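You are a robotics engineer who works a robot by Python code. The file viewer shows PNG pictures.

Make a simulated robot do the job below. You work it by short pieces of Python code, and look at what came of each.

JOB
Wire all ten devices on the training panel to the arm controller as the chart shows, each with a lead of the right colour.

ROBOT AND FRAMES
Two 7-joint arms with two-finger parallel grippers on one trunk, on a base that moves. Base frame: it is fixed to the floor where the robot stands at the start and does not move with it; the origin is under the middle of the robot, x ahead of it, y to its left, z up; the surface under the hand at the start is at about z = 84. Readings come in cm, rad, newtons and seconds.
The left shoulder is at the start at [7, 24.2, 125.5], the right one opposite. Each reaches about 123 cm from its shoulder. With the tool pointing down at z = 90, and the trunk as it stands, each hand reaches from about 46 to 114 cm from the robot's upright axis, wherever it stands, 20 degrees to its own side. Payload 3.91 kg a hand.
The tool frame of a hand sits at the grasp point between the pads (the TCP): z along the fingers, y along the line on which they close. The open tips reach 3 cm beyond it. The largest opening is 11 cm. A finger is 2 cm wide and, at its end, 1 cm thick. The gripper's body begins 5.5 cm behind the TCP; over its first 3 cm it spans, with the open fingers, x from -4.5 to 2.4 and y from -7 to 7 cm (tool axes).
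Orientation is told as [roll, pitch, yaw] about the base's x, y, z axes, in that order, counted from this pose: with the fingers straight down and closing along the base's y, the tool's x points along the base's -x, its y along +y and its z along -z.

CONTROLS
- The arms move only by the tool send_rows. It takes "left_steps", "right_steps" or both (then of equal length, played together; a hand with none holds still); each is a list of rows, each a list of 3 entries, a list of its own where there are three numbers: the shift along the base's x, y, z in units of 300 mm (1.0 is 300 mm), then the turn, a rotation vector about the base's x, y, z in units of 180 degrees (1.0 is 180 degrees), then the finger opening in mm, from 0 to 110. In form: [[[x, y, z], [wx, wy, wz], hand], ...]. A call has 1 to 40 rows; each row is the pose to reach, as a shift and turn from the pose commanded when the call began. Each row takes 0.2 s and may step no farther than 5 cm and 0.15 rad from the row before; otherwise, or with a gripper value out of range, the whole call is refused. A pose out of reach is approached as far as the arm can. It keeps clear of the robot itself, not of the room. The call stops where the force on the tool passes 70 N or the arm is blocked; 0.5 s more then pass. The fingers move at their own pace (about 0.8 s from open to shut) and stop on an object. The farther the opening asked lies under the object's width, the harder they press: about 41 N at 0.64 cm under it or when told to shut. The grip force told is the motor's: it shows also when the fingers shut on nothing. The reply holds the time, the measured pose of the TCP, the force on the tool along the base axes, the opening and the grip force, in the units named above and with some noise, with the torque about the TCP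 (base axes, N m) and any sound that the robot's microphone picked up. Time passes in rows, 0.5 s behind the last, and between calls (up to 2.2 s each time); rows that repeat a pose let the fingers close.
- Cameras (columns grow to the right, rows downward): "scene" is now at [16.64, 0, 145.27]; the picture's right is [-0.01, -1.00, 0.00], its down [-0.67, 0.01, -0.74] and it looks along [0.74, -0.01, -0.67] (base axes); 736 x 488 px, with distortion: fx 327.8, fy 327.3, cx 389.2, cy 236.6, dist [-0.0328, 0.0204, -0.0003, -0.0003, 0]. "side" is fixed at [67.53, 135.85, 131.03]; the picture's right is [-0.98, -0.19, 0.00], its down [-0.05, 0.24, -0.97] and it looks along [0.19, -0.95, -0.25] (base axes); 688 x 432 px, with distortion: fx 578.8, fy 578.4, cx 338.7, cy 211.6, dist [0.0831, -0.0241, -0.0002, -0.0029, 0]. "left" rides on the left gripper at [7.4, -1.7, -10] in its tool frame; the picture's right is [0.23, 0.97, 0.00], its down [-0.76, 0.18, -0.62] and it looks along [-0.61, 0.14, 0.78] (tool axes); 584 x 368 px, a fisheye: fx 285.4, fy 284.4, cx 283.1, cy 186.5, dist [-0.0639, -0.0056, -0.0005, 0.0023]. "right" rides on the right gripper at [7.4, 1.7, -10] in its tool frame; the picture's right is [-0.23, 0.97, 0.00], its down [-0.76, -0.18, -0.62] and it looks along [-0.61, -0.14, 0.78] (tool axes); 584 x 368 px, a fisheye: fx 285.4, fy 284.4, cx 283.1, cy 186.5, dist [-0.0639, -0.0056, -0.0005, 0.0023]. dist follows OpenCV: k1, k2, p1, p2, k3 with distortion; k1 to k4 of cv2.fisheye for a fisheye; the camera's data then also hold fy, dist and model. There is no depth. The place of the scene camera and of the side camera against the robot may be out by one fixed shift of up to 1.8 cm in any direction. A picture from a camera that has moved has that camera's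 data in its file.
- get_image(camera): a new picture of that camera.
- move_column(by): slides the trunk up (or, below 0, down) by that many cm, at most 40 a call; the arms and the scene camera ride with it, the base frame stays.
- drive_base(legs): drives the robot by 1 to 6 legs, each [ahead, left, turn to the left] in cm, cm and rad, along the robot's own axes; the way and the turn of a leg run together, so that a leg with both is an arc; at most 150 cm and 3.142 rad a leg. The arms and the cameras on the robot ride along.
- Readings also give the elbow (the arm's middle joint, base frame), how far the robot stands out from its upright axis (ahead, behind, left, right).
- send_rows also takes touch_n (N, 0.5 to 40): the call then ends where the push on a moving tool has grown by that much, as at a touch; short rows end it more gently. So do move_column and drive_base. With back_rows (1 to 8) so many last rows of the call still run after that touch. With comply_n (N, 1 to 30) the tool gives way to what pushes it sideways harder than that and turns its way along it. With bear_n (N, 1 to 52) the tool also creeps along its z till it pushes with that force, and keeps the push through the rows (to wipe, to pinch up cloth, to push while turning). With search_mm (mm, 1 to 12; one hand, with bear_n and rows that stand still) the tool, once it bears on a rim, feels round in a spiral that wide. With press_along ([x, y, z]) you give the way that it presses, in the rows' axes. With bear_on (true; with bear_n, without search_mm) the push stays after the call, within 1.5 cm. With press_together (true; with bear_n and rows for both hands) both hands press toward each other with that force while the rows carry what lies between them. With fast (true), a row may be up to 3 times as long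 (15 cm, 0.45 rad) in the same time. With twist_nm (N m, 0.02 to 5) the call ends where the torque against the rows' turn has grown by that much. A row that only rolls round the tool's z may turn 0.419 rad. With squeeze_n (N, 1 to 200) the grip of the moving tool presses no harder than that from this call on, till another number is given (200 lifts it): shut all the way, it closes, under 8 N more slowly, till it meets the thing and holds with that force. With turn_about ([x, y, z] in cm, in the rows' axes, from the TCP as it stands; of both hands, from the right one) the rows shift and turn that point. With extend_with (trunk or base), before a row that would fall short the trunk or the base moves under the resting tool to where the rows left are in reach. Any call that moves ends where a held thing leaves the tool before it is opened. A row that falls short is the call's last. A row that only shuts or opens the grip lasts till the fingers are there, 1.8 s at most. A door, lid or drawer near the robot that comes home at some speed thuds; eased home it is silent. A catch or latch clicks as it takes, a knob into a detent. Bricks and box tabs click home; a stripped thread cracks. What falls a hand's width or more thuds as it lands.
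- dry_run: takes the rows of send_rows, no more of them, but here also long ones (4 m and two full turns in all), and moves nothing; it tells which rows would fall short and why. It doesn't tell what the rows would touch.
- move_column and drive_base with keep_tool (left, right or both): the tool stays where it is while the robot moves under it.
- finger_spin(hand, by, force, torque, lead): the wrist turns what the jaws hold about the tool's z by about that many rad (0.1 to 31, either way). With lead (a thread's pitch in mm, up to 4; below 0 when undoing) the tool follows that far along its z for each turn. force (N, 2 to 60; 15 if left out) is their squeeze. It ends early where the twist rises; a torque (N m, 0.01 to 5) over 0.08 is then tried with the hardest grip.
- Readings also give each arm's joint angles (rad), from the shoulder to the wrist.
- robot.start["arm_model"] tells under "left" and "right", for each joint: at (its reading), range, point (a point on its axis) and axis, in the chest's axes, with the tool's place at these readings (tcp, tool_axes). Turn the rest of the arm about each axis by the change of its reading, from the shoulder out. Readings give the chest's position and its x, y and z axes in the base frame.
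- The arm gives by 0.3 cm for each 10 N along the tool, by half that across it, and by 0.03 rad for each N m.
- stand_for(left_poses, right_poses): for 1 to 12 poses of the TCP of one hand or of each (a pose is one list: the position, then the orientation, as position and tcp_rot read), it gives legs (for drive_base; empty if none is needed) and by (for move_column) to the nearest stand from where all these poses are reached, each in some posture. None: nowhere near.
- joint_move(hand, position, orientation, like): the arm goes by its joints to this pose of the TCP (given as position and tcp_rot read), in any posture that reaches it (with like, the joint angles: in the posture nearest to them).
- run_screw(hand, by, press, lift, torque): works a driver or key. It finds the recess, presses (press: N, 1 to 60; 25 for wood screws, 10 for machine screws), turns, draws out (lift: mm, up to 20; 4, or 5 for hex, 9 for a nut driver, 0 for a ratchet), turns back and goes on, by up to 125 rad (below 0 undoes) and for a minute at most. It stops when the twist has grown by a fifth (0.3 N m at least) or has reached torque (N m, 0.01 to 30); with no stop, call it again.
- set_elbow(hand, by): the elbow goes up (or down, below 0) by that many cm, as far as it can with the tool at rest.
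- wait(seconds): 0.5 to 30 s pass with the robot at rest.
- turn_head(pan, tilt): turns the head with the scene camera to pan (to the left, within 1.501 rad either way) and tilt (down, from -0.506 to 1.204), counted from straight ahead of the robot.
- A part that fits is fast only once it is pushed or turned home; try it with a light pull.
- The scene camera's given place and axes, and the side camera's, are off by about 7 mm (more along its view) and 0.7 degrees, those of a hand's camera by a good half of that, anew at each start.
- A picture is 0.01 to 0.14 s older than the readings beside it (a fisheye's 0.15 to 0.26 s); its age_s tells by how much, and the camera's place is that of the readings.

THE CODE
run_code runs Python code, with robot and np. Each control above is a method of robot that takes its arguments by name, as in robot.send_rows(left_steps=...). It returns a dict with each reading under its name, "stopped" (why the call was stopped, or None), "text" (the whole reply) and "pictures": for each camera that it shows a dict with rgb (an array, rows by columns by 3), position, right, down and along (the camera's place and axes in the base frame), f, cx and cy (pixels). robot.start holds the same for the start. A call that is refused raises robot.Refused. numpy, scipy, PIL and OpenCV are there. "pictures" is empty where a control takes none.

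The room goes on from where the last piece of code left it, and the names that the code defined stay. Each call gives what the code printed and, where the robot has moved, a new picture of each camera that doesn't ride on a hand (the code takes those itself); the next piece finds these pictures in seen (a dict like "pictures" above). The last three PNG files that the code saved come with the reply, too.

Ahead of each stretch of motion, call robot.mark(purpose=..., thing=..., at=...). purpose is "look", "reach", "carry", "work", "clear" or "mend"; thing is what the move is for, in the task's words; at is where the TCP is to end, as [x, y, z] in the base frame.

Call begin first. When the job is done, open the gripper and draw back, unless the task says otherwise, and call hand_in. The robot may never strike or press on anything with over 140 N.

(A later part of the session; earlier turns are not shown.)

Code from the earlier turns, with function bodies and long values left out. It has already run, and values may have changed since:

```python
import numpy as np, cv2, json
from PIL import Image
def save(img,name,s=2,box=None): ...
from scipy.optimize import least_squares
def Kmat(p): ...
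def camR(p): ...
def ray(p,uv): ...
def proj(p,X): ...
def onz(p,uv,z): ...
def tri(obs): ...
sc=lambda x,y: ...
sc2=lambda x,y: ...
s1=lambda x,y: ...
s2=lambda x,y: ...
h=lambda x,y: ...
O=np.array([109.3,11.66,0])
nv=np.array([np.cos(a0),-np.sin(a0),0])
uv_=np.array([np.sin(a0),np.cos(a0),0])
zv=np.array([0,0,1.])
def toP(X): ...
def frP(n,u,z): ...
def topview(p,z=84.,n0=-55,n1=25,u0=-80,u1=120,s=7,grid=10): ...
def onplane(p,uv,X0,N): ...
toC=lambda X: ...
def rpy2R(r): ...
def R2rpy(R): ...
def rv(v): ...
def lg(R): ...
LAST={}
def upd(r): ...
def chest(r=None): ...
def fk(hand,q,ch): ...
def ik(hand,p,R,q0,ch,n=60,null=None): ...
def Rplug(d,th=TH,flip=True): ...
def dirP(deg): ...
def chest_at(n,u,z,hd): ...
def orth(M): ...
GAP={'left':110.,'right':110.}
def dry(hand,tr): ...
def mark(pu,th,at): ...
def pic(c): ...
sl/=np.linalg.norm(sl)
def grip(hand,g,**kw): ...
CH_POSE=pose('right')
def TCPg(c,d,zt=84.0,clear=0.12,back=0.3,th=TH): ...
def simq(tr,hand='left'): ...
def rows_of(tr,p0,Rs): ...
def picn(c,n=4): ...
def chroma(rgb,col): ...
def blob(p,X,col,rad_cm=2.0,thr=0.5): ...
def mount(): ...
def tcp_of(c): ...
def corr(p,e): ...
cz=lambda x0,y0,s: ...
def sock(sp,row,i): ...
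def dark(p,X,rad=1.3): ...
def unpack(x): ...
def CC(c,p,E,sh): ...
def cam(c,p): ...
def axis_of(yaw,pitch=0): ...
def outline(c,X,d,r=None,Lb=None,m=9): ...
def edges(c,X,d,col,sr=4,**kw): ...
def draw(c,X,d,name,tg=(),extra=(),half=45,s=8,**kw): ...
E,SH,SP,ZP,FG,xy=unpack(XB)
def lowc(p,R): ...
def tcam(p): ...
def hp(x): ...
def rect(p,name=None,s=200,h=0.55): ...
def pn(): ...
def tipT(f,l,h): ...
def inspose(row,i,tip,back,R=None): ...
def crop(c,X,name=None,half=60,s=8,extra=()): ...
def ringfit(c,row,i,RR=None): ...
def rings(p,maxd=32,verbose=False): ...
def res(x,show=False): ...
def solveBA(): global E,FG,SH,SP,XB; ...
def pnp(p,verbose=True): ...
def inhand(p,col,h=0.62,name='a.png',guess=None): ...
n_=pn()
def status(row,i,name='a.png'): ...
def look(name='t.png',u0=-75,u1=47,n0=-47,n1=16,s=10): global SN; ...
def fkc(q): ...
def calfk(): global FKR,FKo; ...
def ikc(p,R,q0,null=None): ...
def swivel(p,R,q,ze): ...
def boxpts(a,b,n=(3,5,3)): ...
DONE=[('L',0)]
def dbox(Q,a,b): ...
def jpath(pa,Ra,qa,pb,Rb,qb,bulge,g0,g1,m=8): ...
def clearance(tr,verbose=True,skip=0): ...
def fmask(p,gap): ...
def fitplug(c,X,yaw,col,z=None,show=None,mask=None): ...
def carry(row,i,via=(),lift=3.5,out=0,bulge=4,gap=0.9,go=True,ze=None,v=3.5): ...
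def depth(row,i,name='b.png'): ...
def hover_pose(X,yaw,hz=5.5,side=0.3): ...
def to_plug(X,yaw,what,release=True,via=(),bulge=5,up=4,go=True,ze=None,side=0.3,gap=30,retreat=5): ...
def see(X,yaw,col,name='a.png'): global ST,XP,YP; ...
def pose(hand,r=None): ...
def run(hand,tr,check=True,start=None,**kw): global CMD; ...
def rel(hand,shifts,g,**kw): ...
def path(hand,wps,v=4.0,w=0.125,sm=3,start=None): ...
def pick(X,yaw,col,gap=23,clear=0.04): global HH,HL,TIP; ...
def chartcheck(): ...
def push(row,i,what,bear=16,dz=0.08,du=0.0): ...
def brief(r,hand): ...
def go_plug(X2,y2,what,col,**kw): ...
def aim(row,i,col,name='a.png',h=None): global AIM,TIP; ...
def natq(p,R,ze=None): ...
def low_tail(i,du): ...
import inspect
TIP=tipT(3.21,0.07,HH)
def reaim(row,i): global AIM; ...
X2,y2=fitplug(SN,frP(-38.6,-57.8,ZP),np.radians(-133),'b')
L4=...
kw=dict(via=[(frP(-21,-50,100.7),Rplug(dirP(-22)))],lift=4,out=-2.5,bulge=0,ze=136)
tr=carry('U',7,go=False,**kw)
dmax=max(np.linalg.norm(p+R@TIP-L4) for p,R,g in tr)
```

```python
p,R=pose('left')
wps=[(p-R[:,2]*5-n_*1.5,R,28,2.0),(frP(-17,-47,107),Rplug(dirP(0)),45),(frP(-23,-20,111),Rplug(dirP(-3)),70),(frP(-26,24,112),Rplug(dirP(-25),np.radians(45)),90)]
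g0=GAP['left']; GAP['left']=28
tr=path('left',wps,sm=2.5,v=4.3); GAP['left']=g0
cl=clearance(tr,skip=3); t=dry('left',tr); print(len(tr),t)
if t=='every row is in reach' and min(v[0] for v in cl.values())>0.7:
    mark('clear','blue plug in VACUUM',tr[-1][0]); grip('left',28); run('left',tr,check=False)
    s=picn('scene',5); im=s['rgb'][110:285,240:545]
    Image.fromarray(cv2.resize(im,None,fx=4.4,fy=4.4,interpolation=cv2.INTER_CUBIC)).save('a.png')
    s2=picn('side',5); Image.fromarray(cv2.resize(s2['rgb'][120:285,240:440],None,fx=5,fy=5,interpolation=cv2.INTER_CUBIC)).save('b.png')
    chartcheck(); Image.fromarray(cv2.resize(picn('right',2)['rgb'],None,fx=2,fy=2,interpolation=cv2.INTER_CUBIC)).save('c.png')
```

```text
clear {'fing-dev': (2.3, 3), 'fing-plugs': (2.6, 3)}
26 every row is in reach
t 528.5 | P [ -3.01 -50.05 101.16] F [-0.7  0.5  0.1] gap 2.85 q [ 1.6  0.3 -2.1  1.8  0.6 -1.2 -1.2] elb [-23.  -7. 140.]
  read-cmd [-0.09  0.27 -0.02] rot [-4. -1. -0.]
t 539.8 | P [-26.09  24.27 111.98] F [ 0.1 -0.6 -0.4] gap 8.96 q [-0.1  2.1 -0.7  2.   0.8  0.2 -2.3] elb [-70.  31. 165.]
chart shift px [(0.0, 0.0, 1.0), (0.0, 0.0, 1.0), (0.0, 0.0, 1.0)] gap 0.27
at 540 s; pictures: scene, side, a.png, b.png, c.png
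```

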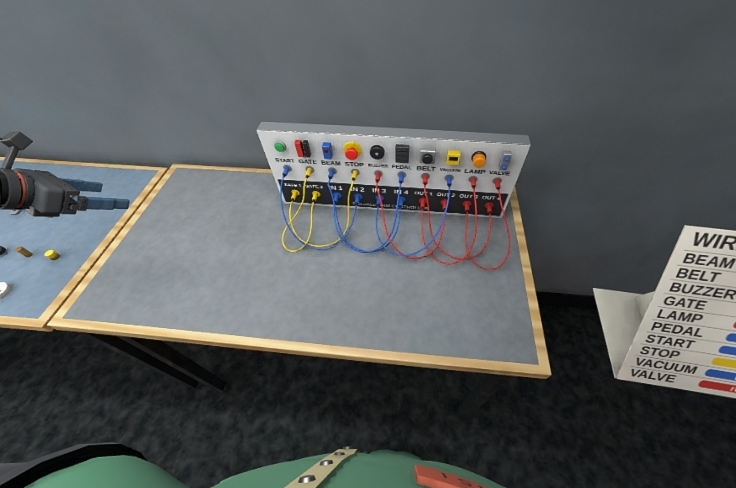

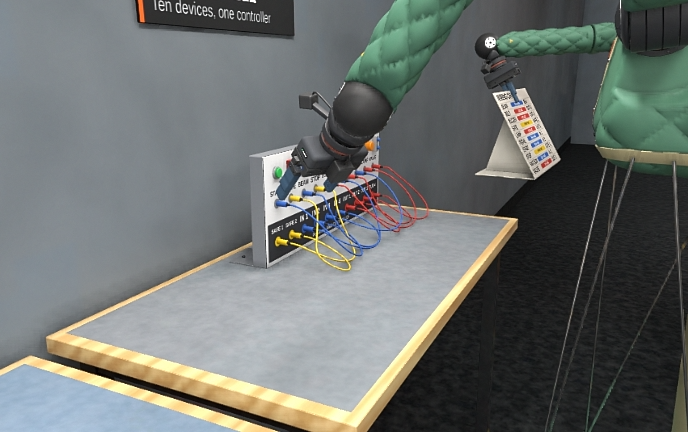

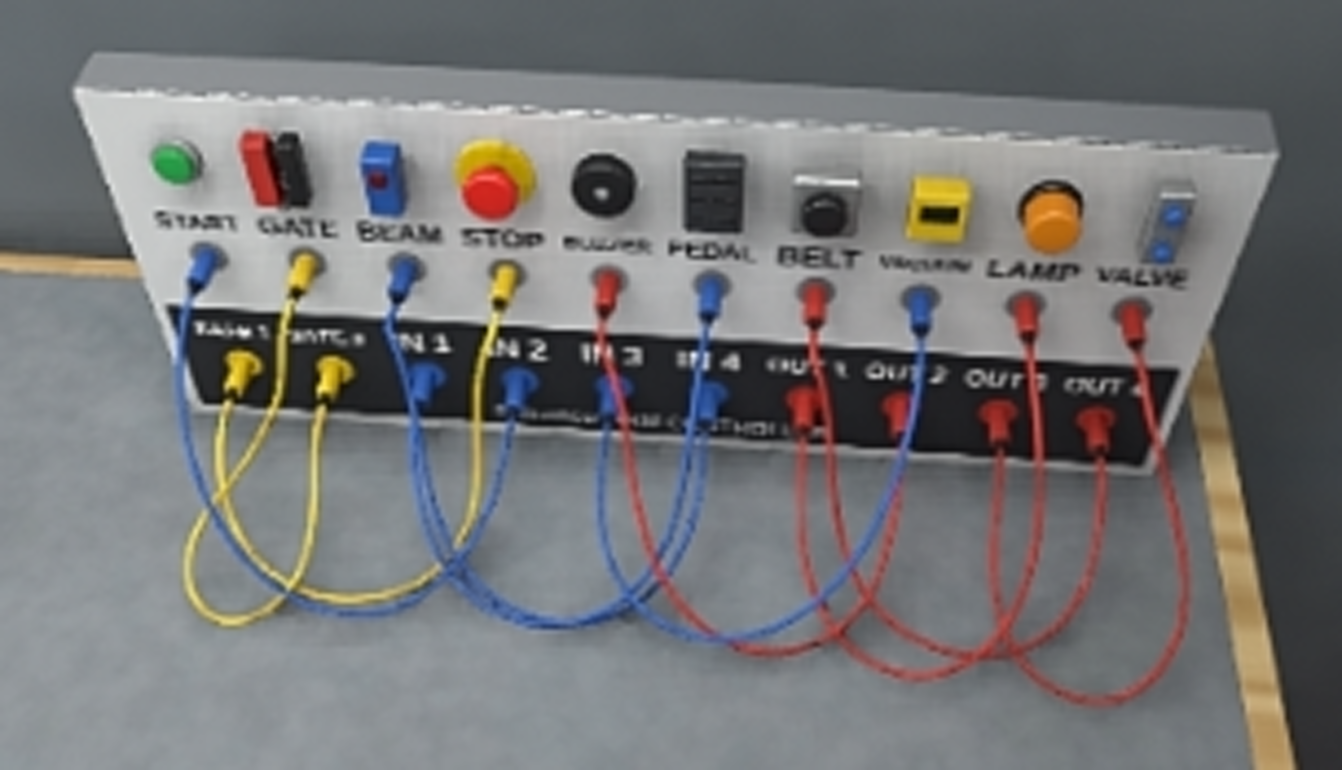

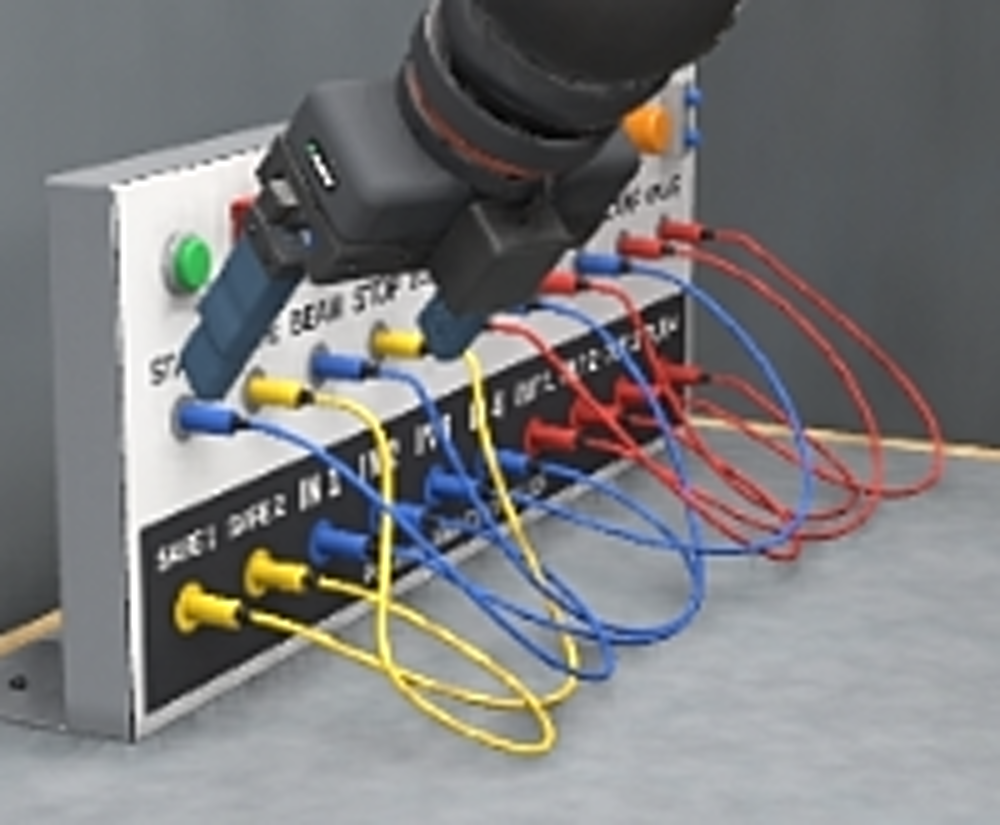

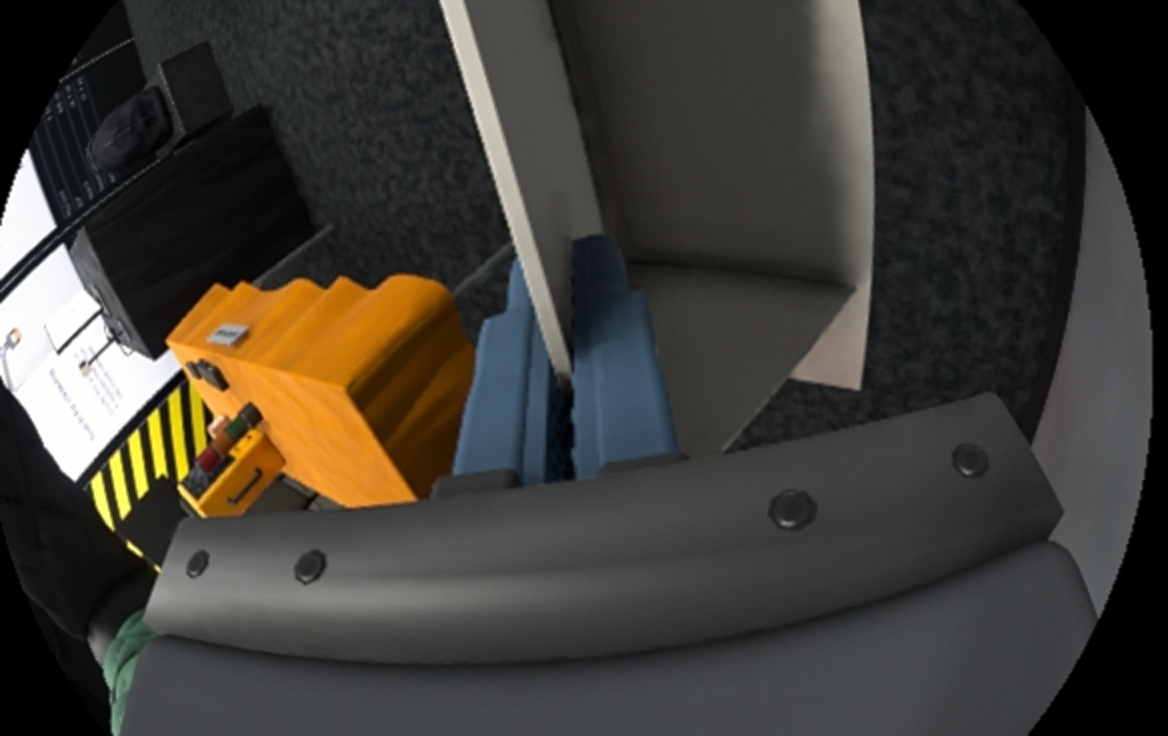

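```python
print('sl',sl,toP(O+sl)); print(toP(CH_POSE[0]), toP(O+CH_POSE[1][:,0]),toP(O+CH_POSE[1][:,1]),toP(O+CH_POSE[1][:,2]))
pr,Rr=pose('right'); print(toP(pr), np.degrees(lg(Rr@CH_POSE[1].T)), LAST['right_joint angles'])
look('a.png',u0=-75,u1=5,n0=-48,n1=2,s=14)
st=robot.start['pictures']
Image.fromarray(np.vstack([cv2.resize(st['scene']['rgb'],(1104,732)),cv2.resize(st['side']['rgb'],(1104,693))])).save('b.png')
```

```text
sl [ 0.48 -0.17  0.86] [ 0.5  -0.03  0.86]
[-21.9  -33.94 108.86] [0.06 1.   0.  ] [ 0.86 -0.05 -0.5 ] [-0.5   0.03 -0.87]
[ -34.85 -101.86  120.19] [0.09 0.09 0.06] [1.88, 1.588, -1.936, 2.014, -1.339, 1.977, -1.033]
at 540 s; pictures: a.png, b.png
```

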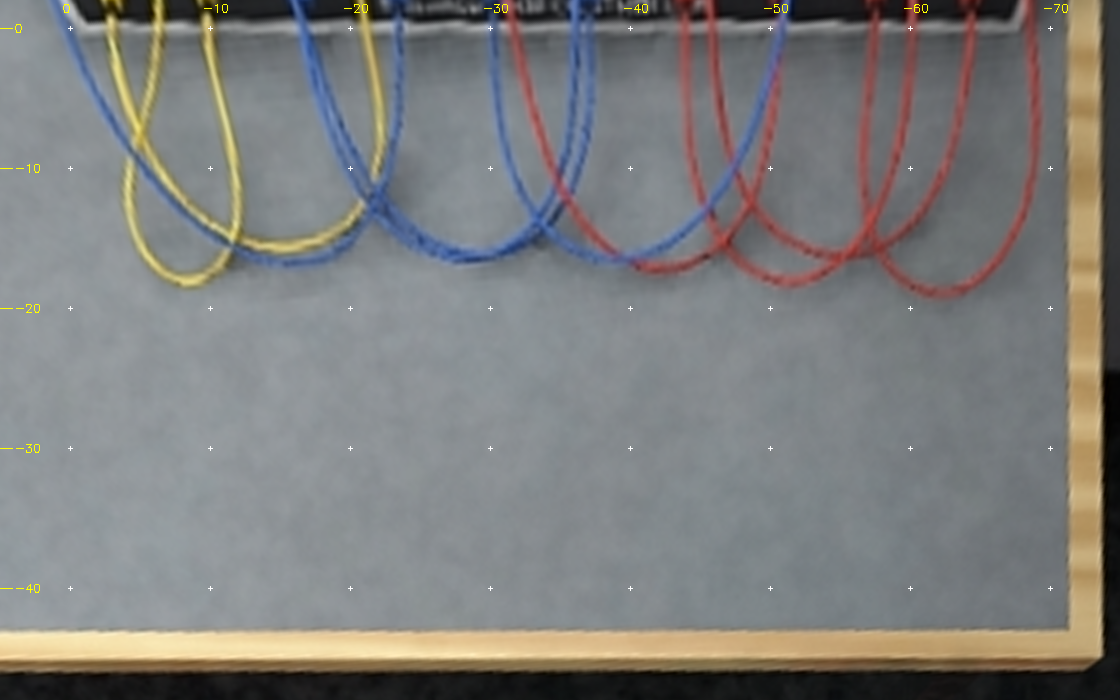

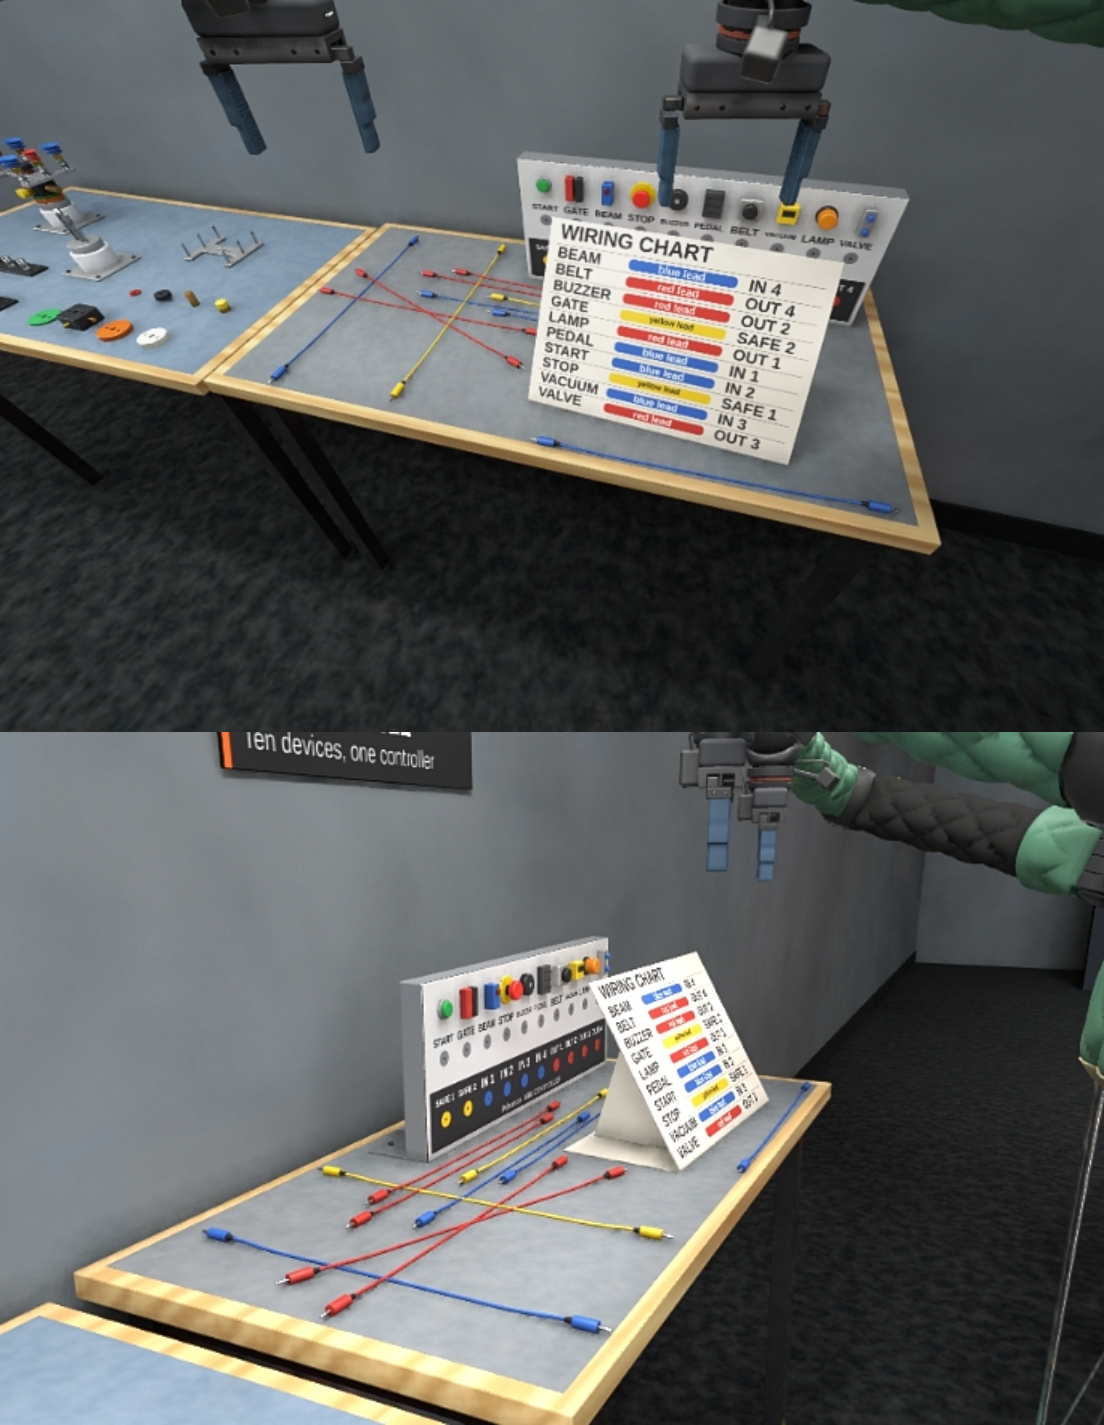

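```python
from scipy.spatial.transform import Rotation as Rot
# rotation that moves the left end (u+) away from the panel
Rz=Rot.from_rotvec(zv*np.radians(2)).as_matrix()
print('x after',toP(O+Rz@CH_POSE[1][:,0]))
Rt=Rz@CH_POSE[1]; pt=CH_POSE[0]-nv*2.8
a=toP(pt); print(a)
wps=[(frP(-32,-70,118),CH_POSE[1],0),(frP(-28,-42,114),Rt,0),(pt+zv*2.5-nv*.8,Rt,0,2.0),(pt+zv*1.0,Rt,0,1.0)]
print(GAP)
trc=path('right',[(w[0],w[1],GAP['right'])+tuple(w[3:]) for w in wps],sm=2.5,v=3.0)
print(len(trc),dry('right',trc+[(pt-zv*.5,Rt,GAP['right'])]))
simq(trc,'right')
```

```text
x after [0.03 1.   0.  ]
[-24.7  -33.94 108.86]
{'left': 90.0, 'right': 0.0}
30 every row is in reach
0 [ 1.87  1.56 -1.95  2.   -1.33  1.96 -1.03] 0.0 [ -71.92 -119.89  139.91]
3 [ 1.86  1.49 -1.96  2.07 -1.28  1.9  -0.9 ] 0.0 [ -68.46 -119.49  140.86]
6 [ 1.84  1.37 -1.96  2.14 -1.21  1.79 -0.73] 0.0 [ -62.25 -118.16  142.37]
9 [ 1.81  1.22 -1.96  2.18 -1.15  1.68 -0.58] 0.0 [ -54.82 -115.48  143.8 ]
12 [ 1.77  1.05 -1.94  2.19 -1.12  1.57 -0.45] 0.0 [ -46.85 -111.1   144.79]
15 [ 1.73  0.87 -1.92  2.15 -1.09  1.49 -0.34] 0.0 [ -39.19 -105.02  145.01]
18 [ 1.7   0.7  -1.9   2.08 -1.08  1.42 -0.27] 0.0 [-32.72 -97.72 144.56]
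21 [ 1.66  0.53 -1.88  1.99 -1.07  1.39 -0.22] 0.0 [-27.98 -90.09 143.62]
24 [ 1.63  0.42 -1.87  1.89 -1.06  1.37 -0.21] 0.0 [-25.42 -84.3  142.3 ]
27 [ 1.61  0.36 -1.87  1.82 -1.07  1.36 -0.22] 0.0 [-24.41 -81.38 141.  ]
29 [ 1.6   0.36 -1.87  1.81 -1.07  1.36 -0.22] 0.0 [-24.37 -81.26 140.71]
at 540 s; pictures: scene, side
```

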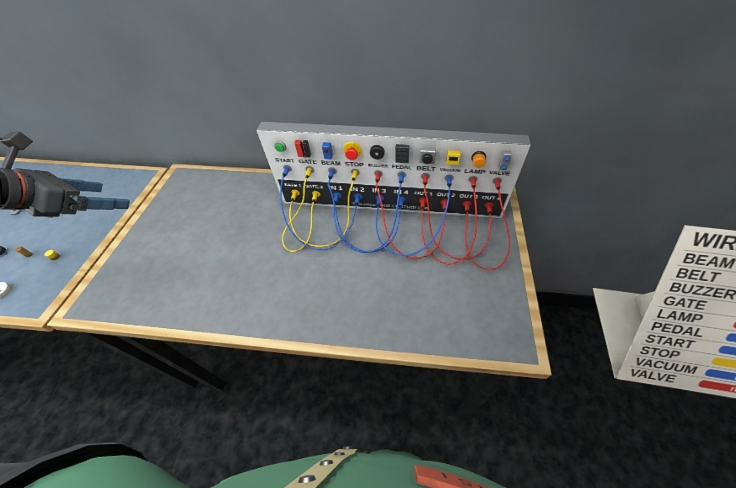

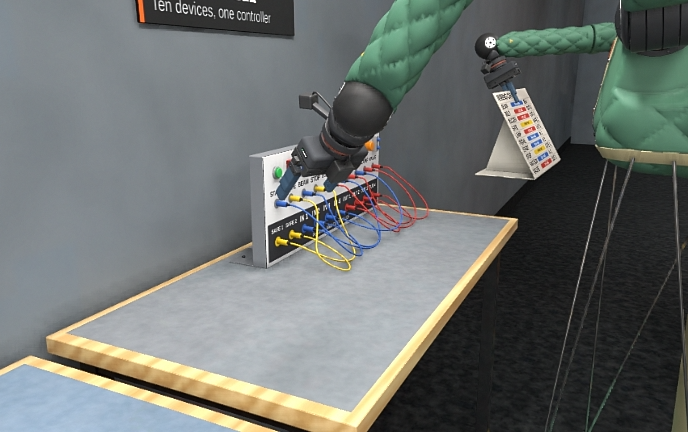

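```python
mark('carry','wiring chart back to its place',pt)
r=run('right',trc)
chartcheck()
s2=picn('side',5); a=cv2.resize(s2['rgb'][120:320,300:540],None,fx=4,fy=4,interpolation=cv2.INTER_CUBIC)
b=cv2.resize(robot.start['pictures']['side']['rgb'][120:320,300:540],None,fx=4,fy=4,interpolation=cv2.INTER_CUBIC)
Image.fromarray(np.hstack([a,b])).save('a.png')
Image.fromarray(cv2.resize(picn('right',2)['rgb'],None,fx=2,fy=2,interpolation=cv2.INTER_CUBIC)).save('b.png')
Image.fromarray(cv2.resize(picn('left',2)['rgb'],None,fx=2,fy=2,interpolation=cv2.INTER_CUBIC)).save('c.png')
```

```text
t 546.8 | P [-24.72 -33.93 109.69] F [ 0.2  0.2 -2.6] gap 0.27 q [ 1.6  0.4 -1.8  1.9 -1.1  1.4 -0.2] elb [-24. -83. 140.]
chart shift px [(0.25, 0.25, 0.86), (0.25, 0.25, 0.93), (3.25, 10.5, 0.99)] gap 0.27
at 547 s; pictures: scene, side, a.png, b.png, c.png
```

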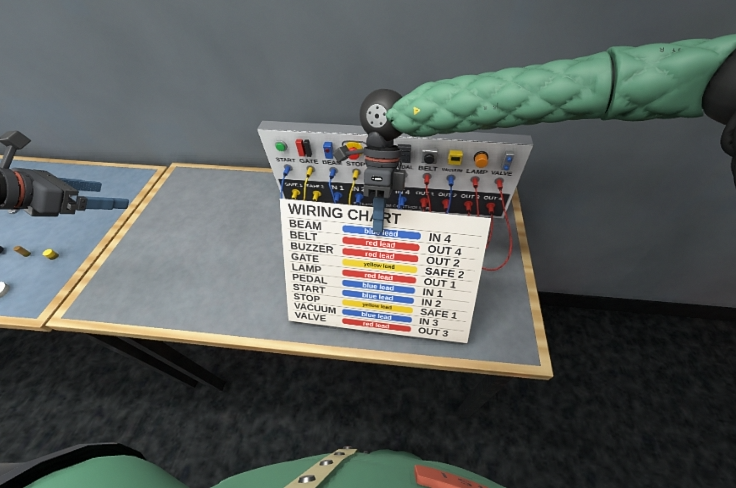

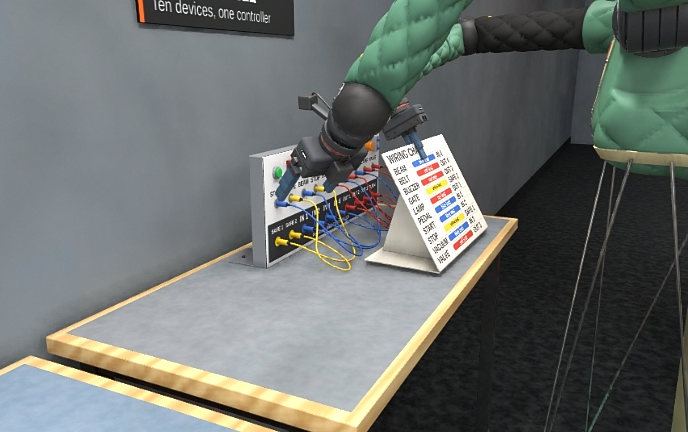

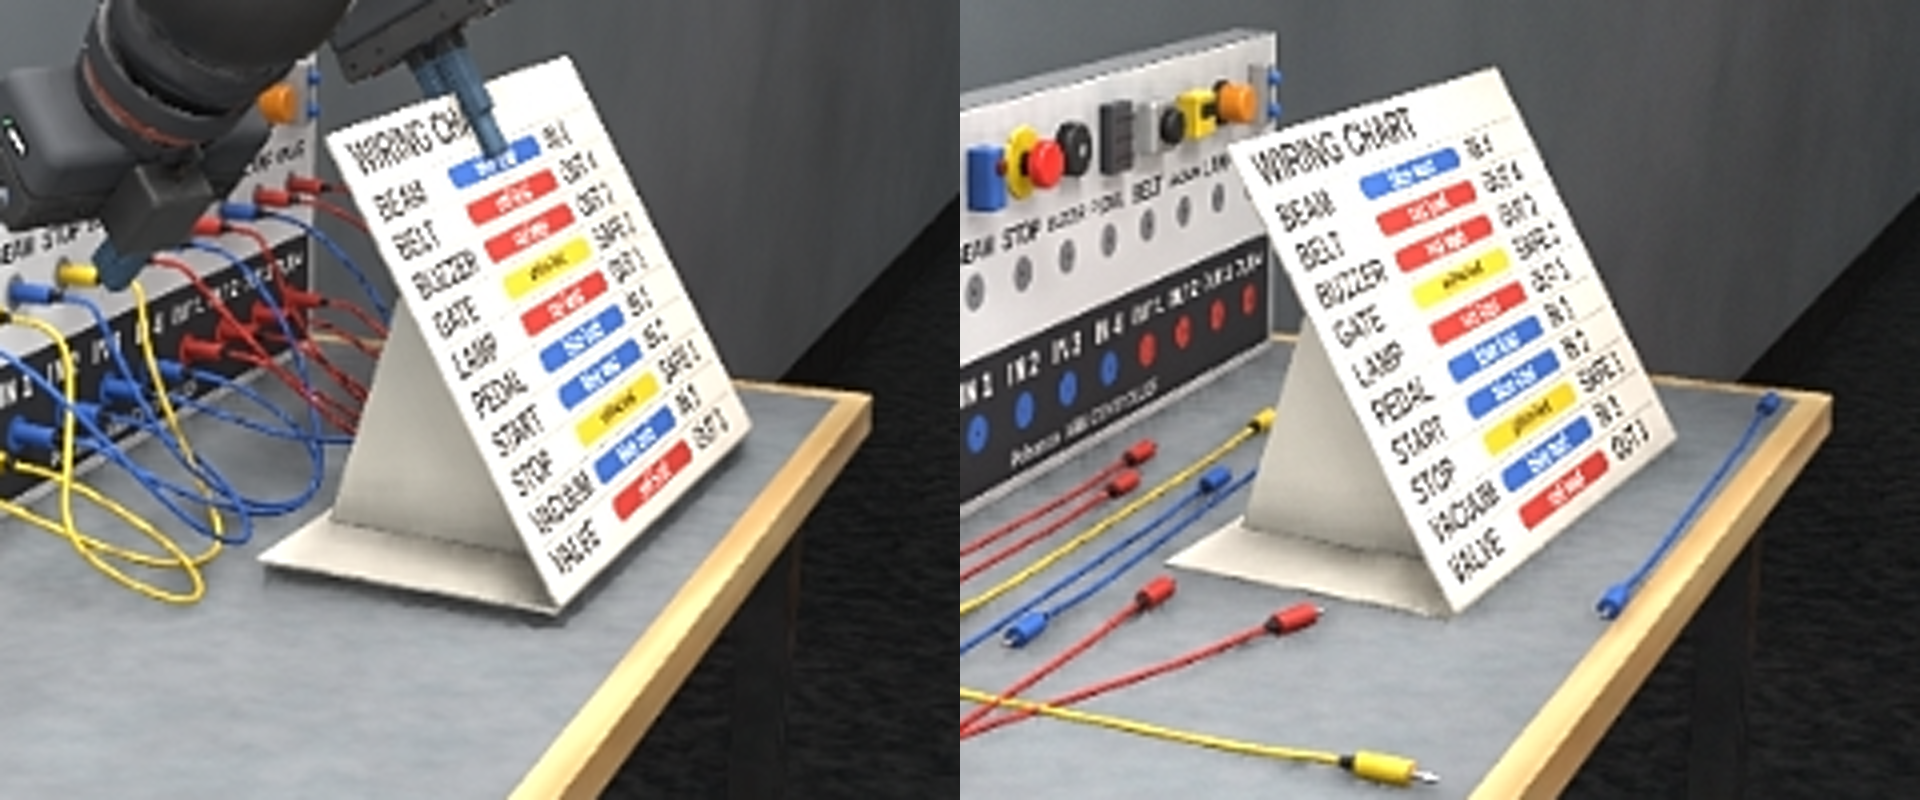

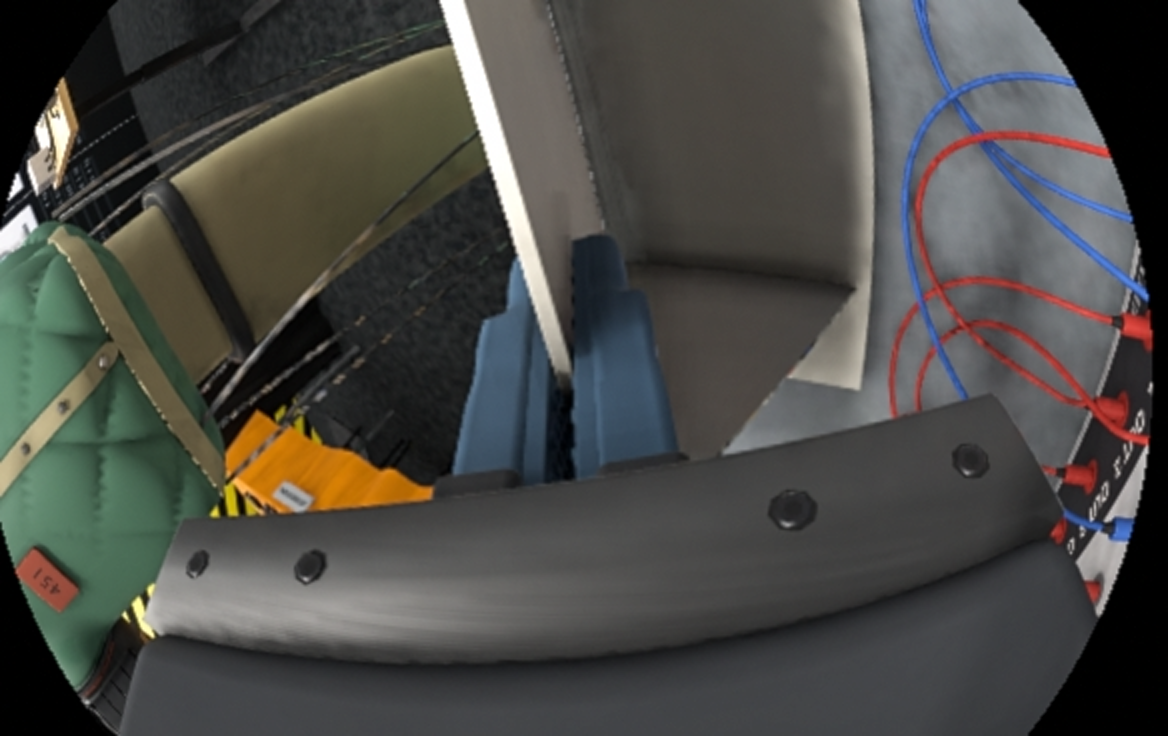

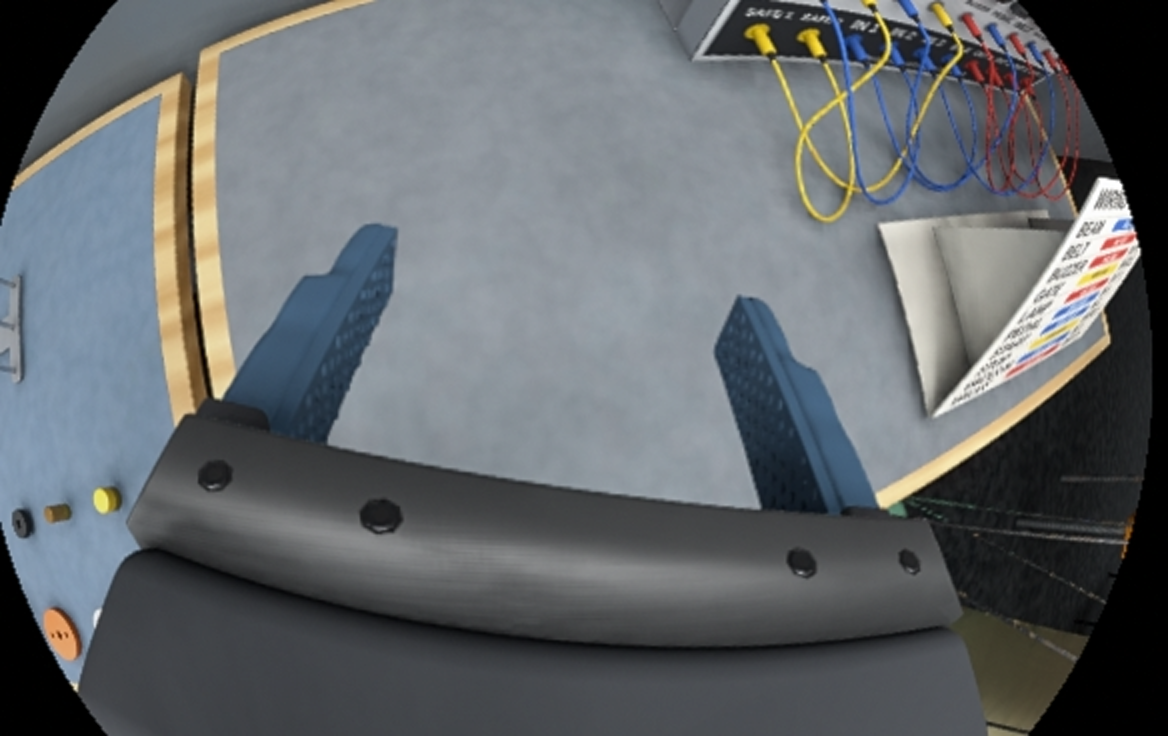

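```python
cs=cam('side',s2)
def onz(c,px,z):
    f=lambda x:(proj(c,np.array([[x[0],x[1],z]]))[0]-np.array(px))
    x=least_squares(f,frP(-25,-25,z)[:2]).x; return toP(np.r_[x,z])
cv=lambda x,y:((x+.5)/4-.5+300,(y+.5)/4-.5+120)
for nm,now,was in[('back left',(258,560),(1166-960,565)),('front left',(560,608),(1455-960,612)),('front right',(752,425),(1677-960,435))]:
    a=onz(cs,cv(*now),84.2+.83); b=onz(cs,cv(*was),84.2); print(nm,a,b,np.linalg.norm((a-b)[:2]).round(2))
```

```text
back left [-58.86  82.87  85.03] [-64.7   93.76  84.2 ] 12.36
front left [-32.65  20.06  85.03] [-65.98  91.99  84.2 ] 79.27
front right [-64.87  88.72  85.03] [-64.71  88.74  84.2 ] 0.16
at 547 s; pictures: none, as the robot has not moved
```

```python
def onz2(p,px,z):
    K=np.array([[578.8,0,338.7],[0,578.4,211.6],[0,0,1]]); D=np.array([0.0831,-0.0241,-0.0002,-0.0029,0])
    x,y=cv2.undistortPoints(np.array([[px]],float),K,D)[0,0]
    d=np.array(p['right'])*x+np.array(p['down'])*y+np.array(p['along']); P=np.array(p['position'],float)
    return toP(P+d*(z-P[2])/d[2])
for nm,now,was in[('back left',(258,560),(1166-960,565)),('front left',(560,608),(1455-960,612)),('front right',(752,425),(1677-960,435))]:
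    a=onz2(s2,cv(*now),84.2+.83); b=onz2(s2,cv(*was),84.2); print(nm,a,b,(a-b).round(1))
```

```text
back left [-19.12 -14.05  85.03] [-15.66 -13.96  84.2 ] [-3.5 -0.1  0.8]
front left [-38.03 -14.15  85.03] [-34.23 -14.01  84.2 ] [-3.8 -0.1  0.8]
front right [-39.02 -58.23  85.03] [-36.73 -57.33  84.2 ] [-2.3 -0.9  0.8]
at 547 s; pictures: none, as the robot has not moved
```

```python
r=rel('right',[-zv*s+nv*min(.4,s*.8) for s in np.arange(.2,1.5,.15)],0,touch_n=3)
print(r['text'][-600:])
s2=picn('side',5); Image.fromarray(cv2.resize(s2['rgb'][120:320,300:540],None,fx=4,fy=4,interpolation=cv2.INTER_CUBIC)).save('a.png')
```

```text
t 549.0 | P [-24.28 -34.09 108.89] F [-0.1 -1.4 -1.7] gap 0.27 q [ 1.6  0.4 -1.8  1.8 -1.1  1.4 -0.2] elb [-25. -82. 139.]
   >> stopped in row 9 (right hand): the force on the tool changed by as much as was asked
 [1.573, 0.382, -1.841, 1.841, -1.117, 1.374, -0.192]
right_elbow: [63.44, -61.18, 139.18]
right joints allow a turn about the tool's z of: [3.84, -2.793]
trunk travel left (down, up): [-84.5, 9.5]
robot x, y, heading: [18.27, -6.53, -0.267]
stands out: [74.6, 27.0, 81.7, 48.7]
chest position: [19.41, -5.77, 139.93]
chest axes: [[0.9639, -0.2662, -0.008], [0.2662, 0.9639, -0.0041], [0.0088, 0.0018, 1.0]]
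head pan, tilt: [0.099, 0.899]
stopped in row 9 (right hand): the force on the tool changed by as much as was asked; the commanded pose now lies on the row's line, as far along as the tool got
at 549 s; pictures: scene, side, a.png
```

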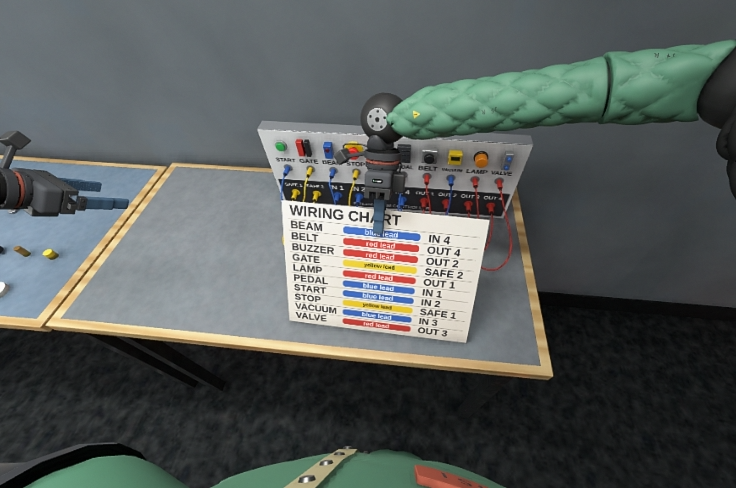

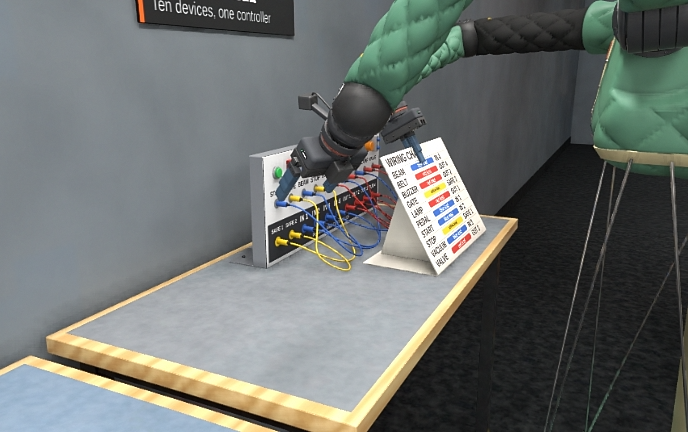

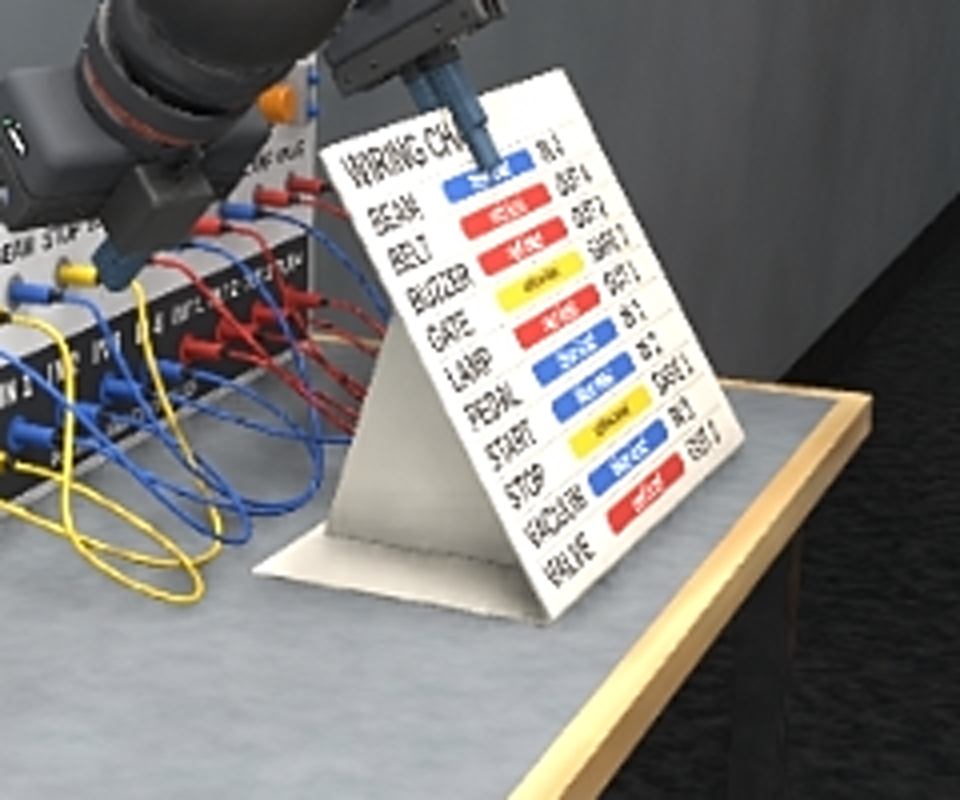

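```python
p,R=pose('right')
g0=GAP['right']; GAP['right']=45
wps=[(p-R[:,2]*9,R,45,2.0),(frP(-20,-44,122),R,70),(frP(-26,-66,124),R,90)]
tr=path('right',wps,sm=2.5,v=3.5); GAP['right']=g0
t=dry('right',tr); print(len(tr),t)
for p_,R_,g in tr[:9]: print(((p_-p)@R).round(1),g)
if t=='every row is in reach':
    mark('clear','wiring chart',tr[-1][0]); grip('right',45); run('right',tr,check=False)
    s=picn('scene',5); Image.fromarray(cv2.resize(s['rgb'][110:360,240:545],None,fx=4,fy=4,interpolation=cv2.INTER_CUBIC)).save('a.png')
    s2=picn('side',5); Image.fromarray(cv2.resize(s2['rgb'][120:320,240:540],None,fx=4,fy=4,interpolation=cv2.INTER_CUBIC)).save('b.png')
    Image.fromarray(cv2.resize(picn('right',3)['rgb'],None,fx=2,fy=2,interpolation=cv2.INTER_CUBIC)).save('c.png')
```

```text
18 every row is in reach
[-0.  -0.  -0.3] 45.0
[ 0.  -0.  -1.2] 45.0
[-0.  -0.  -2.7] 45.0
[ 0.  -0.  -4.6] 45.0
[-0.1 -0.  -6.6] 45.33482142857143
[-1.  -0.3 -8.4] 47.67857142857143
[ -2.8  -0.8 -10.1] 52.254464285714285
[ -5.5  -1.5 -11.6] 58.98051948051947
[ -8.6  -2.3 -12.7] 65.63162878787878
t 549.9 | P [-24.33 -34.07 108.94] F [1.  0.2 0.5] gap 4.49 q [ 1.6  0.4 -1.8  1.8 -1.1  1.4 -0.2] elb [-24. -82. 139.]
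t 553.7 | P [-25.89 -66.05 123.92] F [-0.8 -0.3 -0.2] gap 9.0 q [ 1.8  1.  -1.8  2.1 -1.   1.7 -0.4] elb [ -44. -109.  146.]
at 554 s; pictures: scene, side, a.png, b.png, c.png
```

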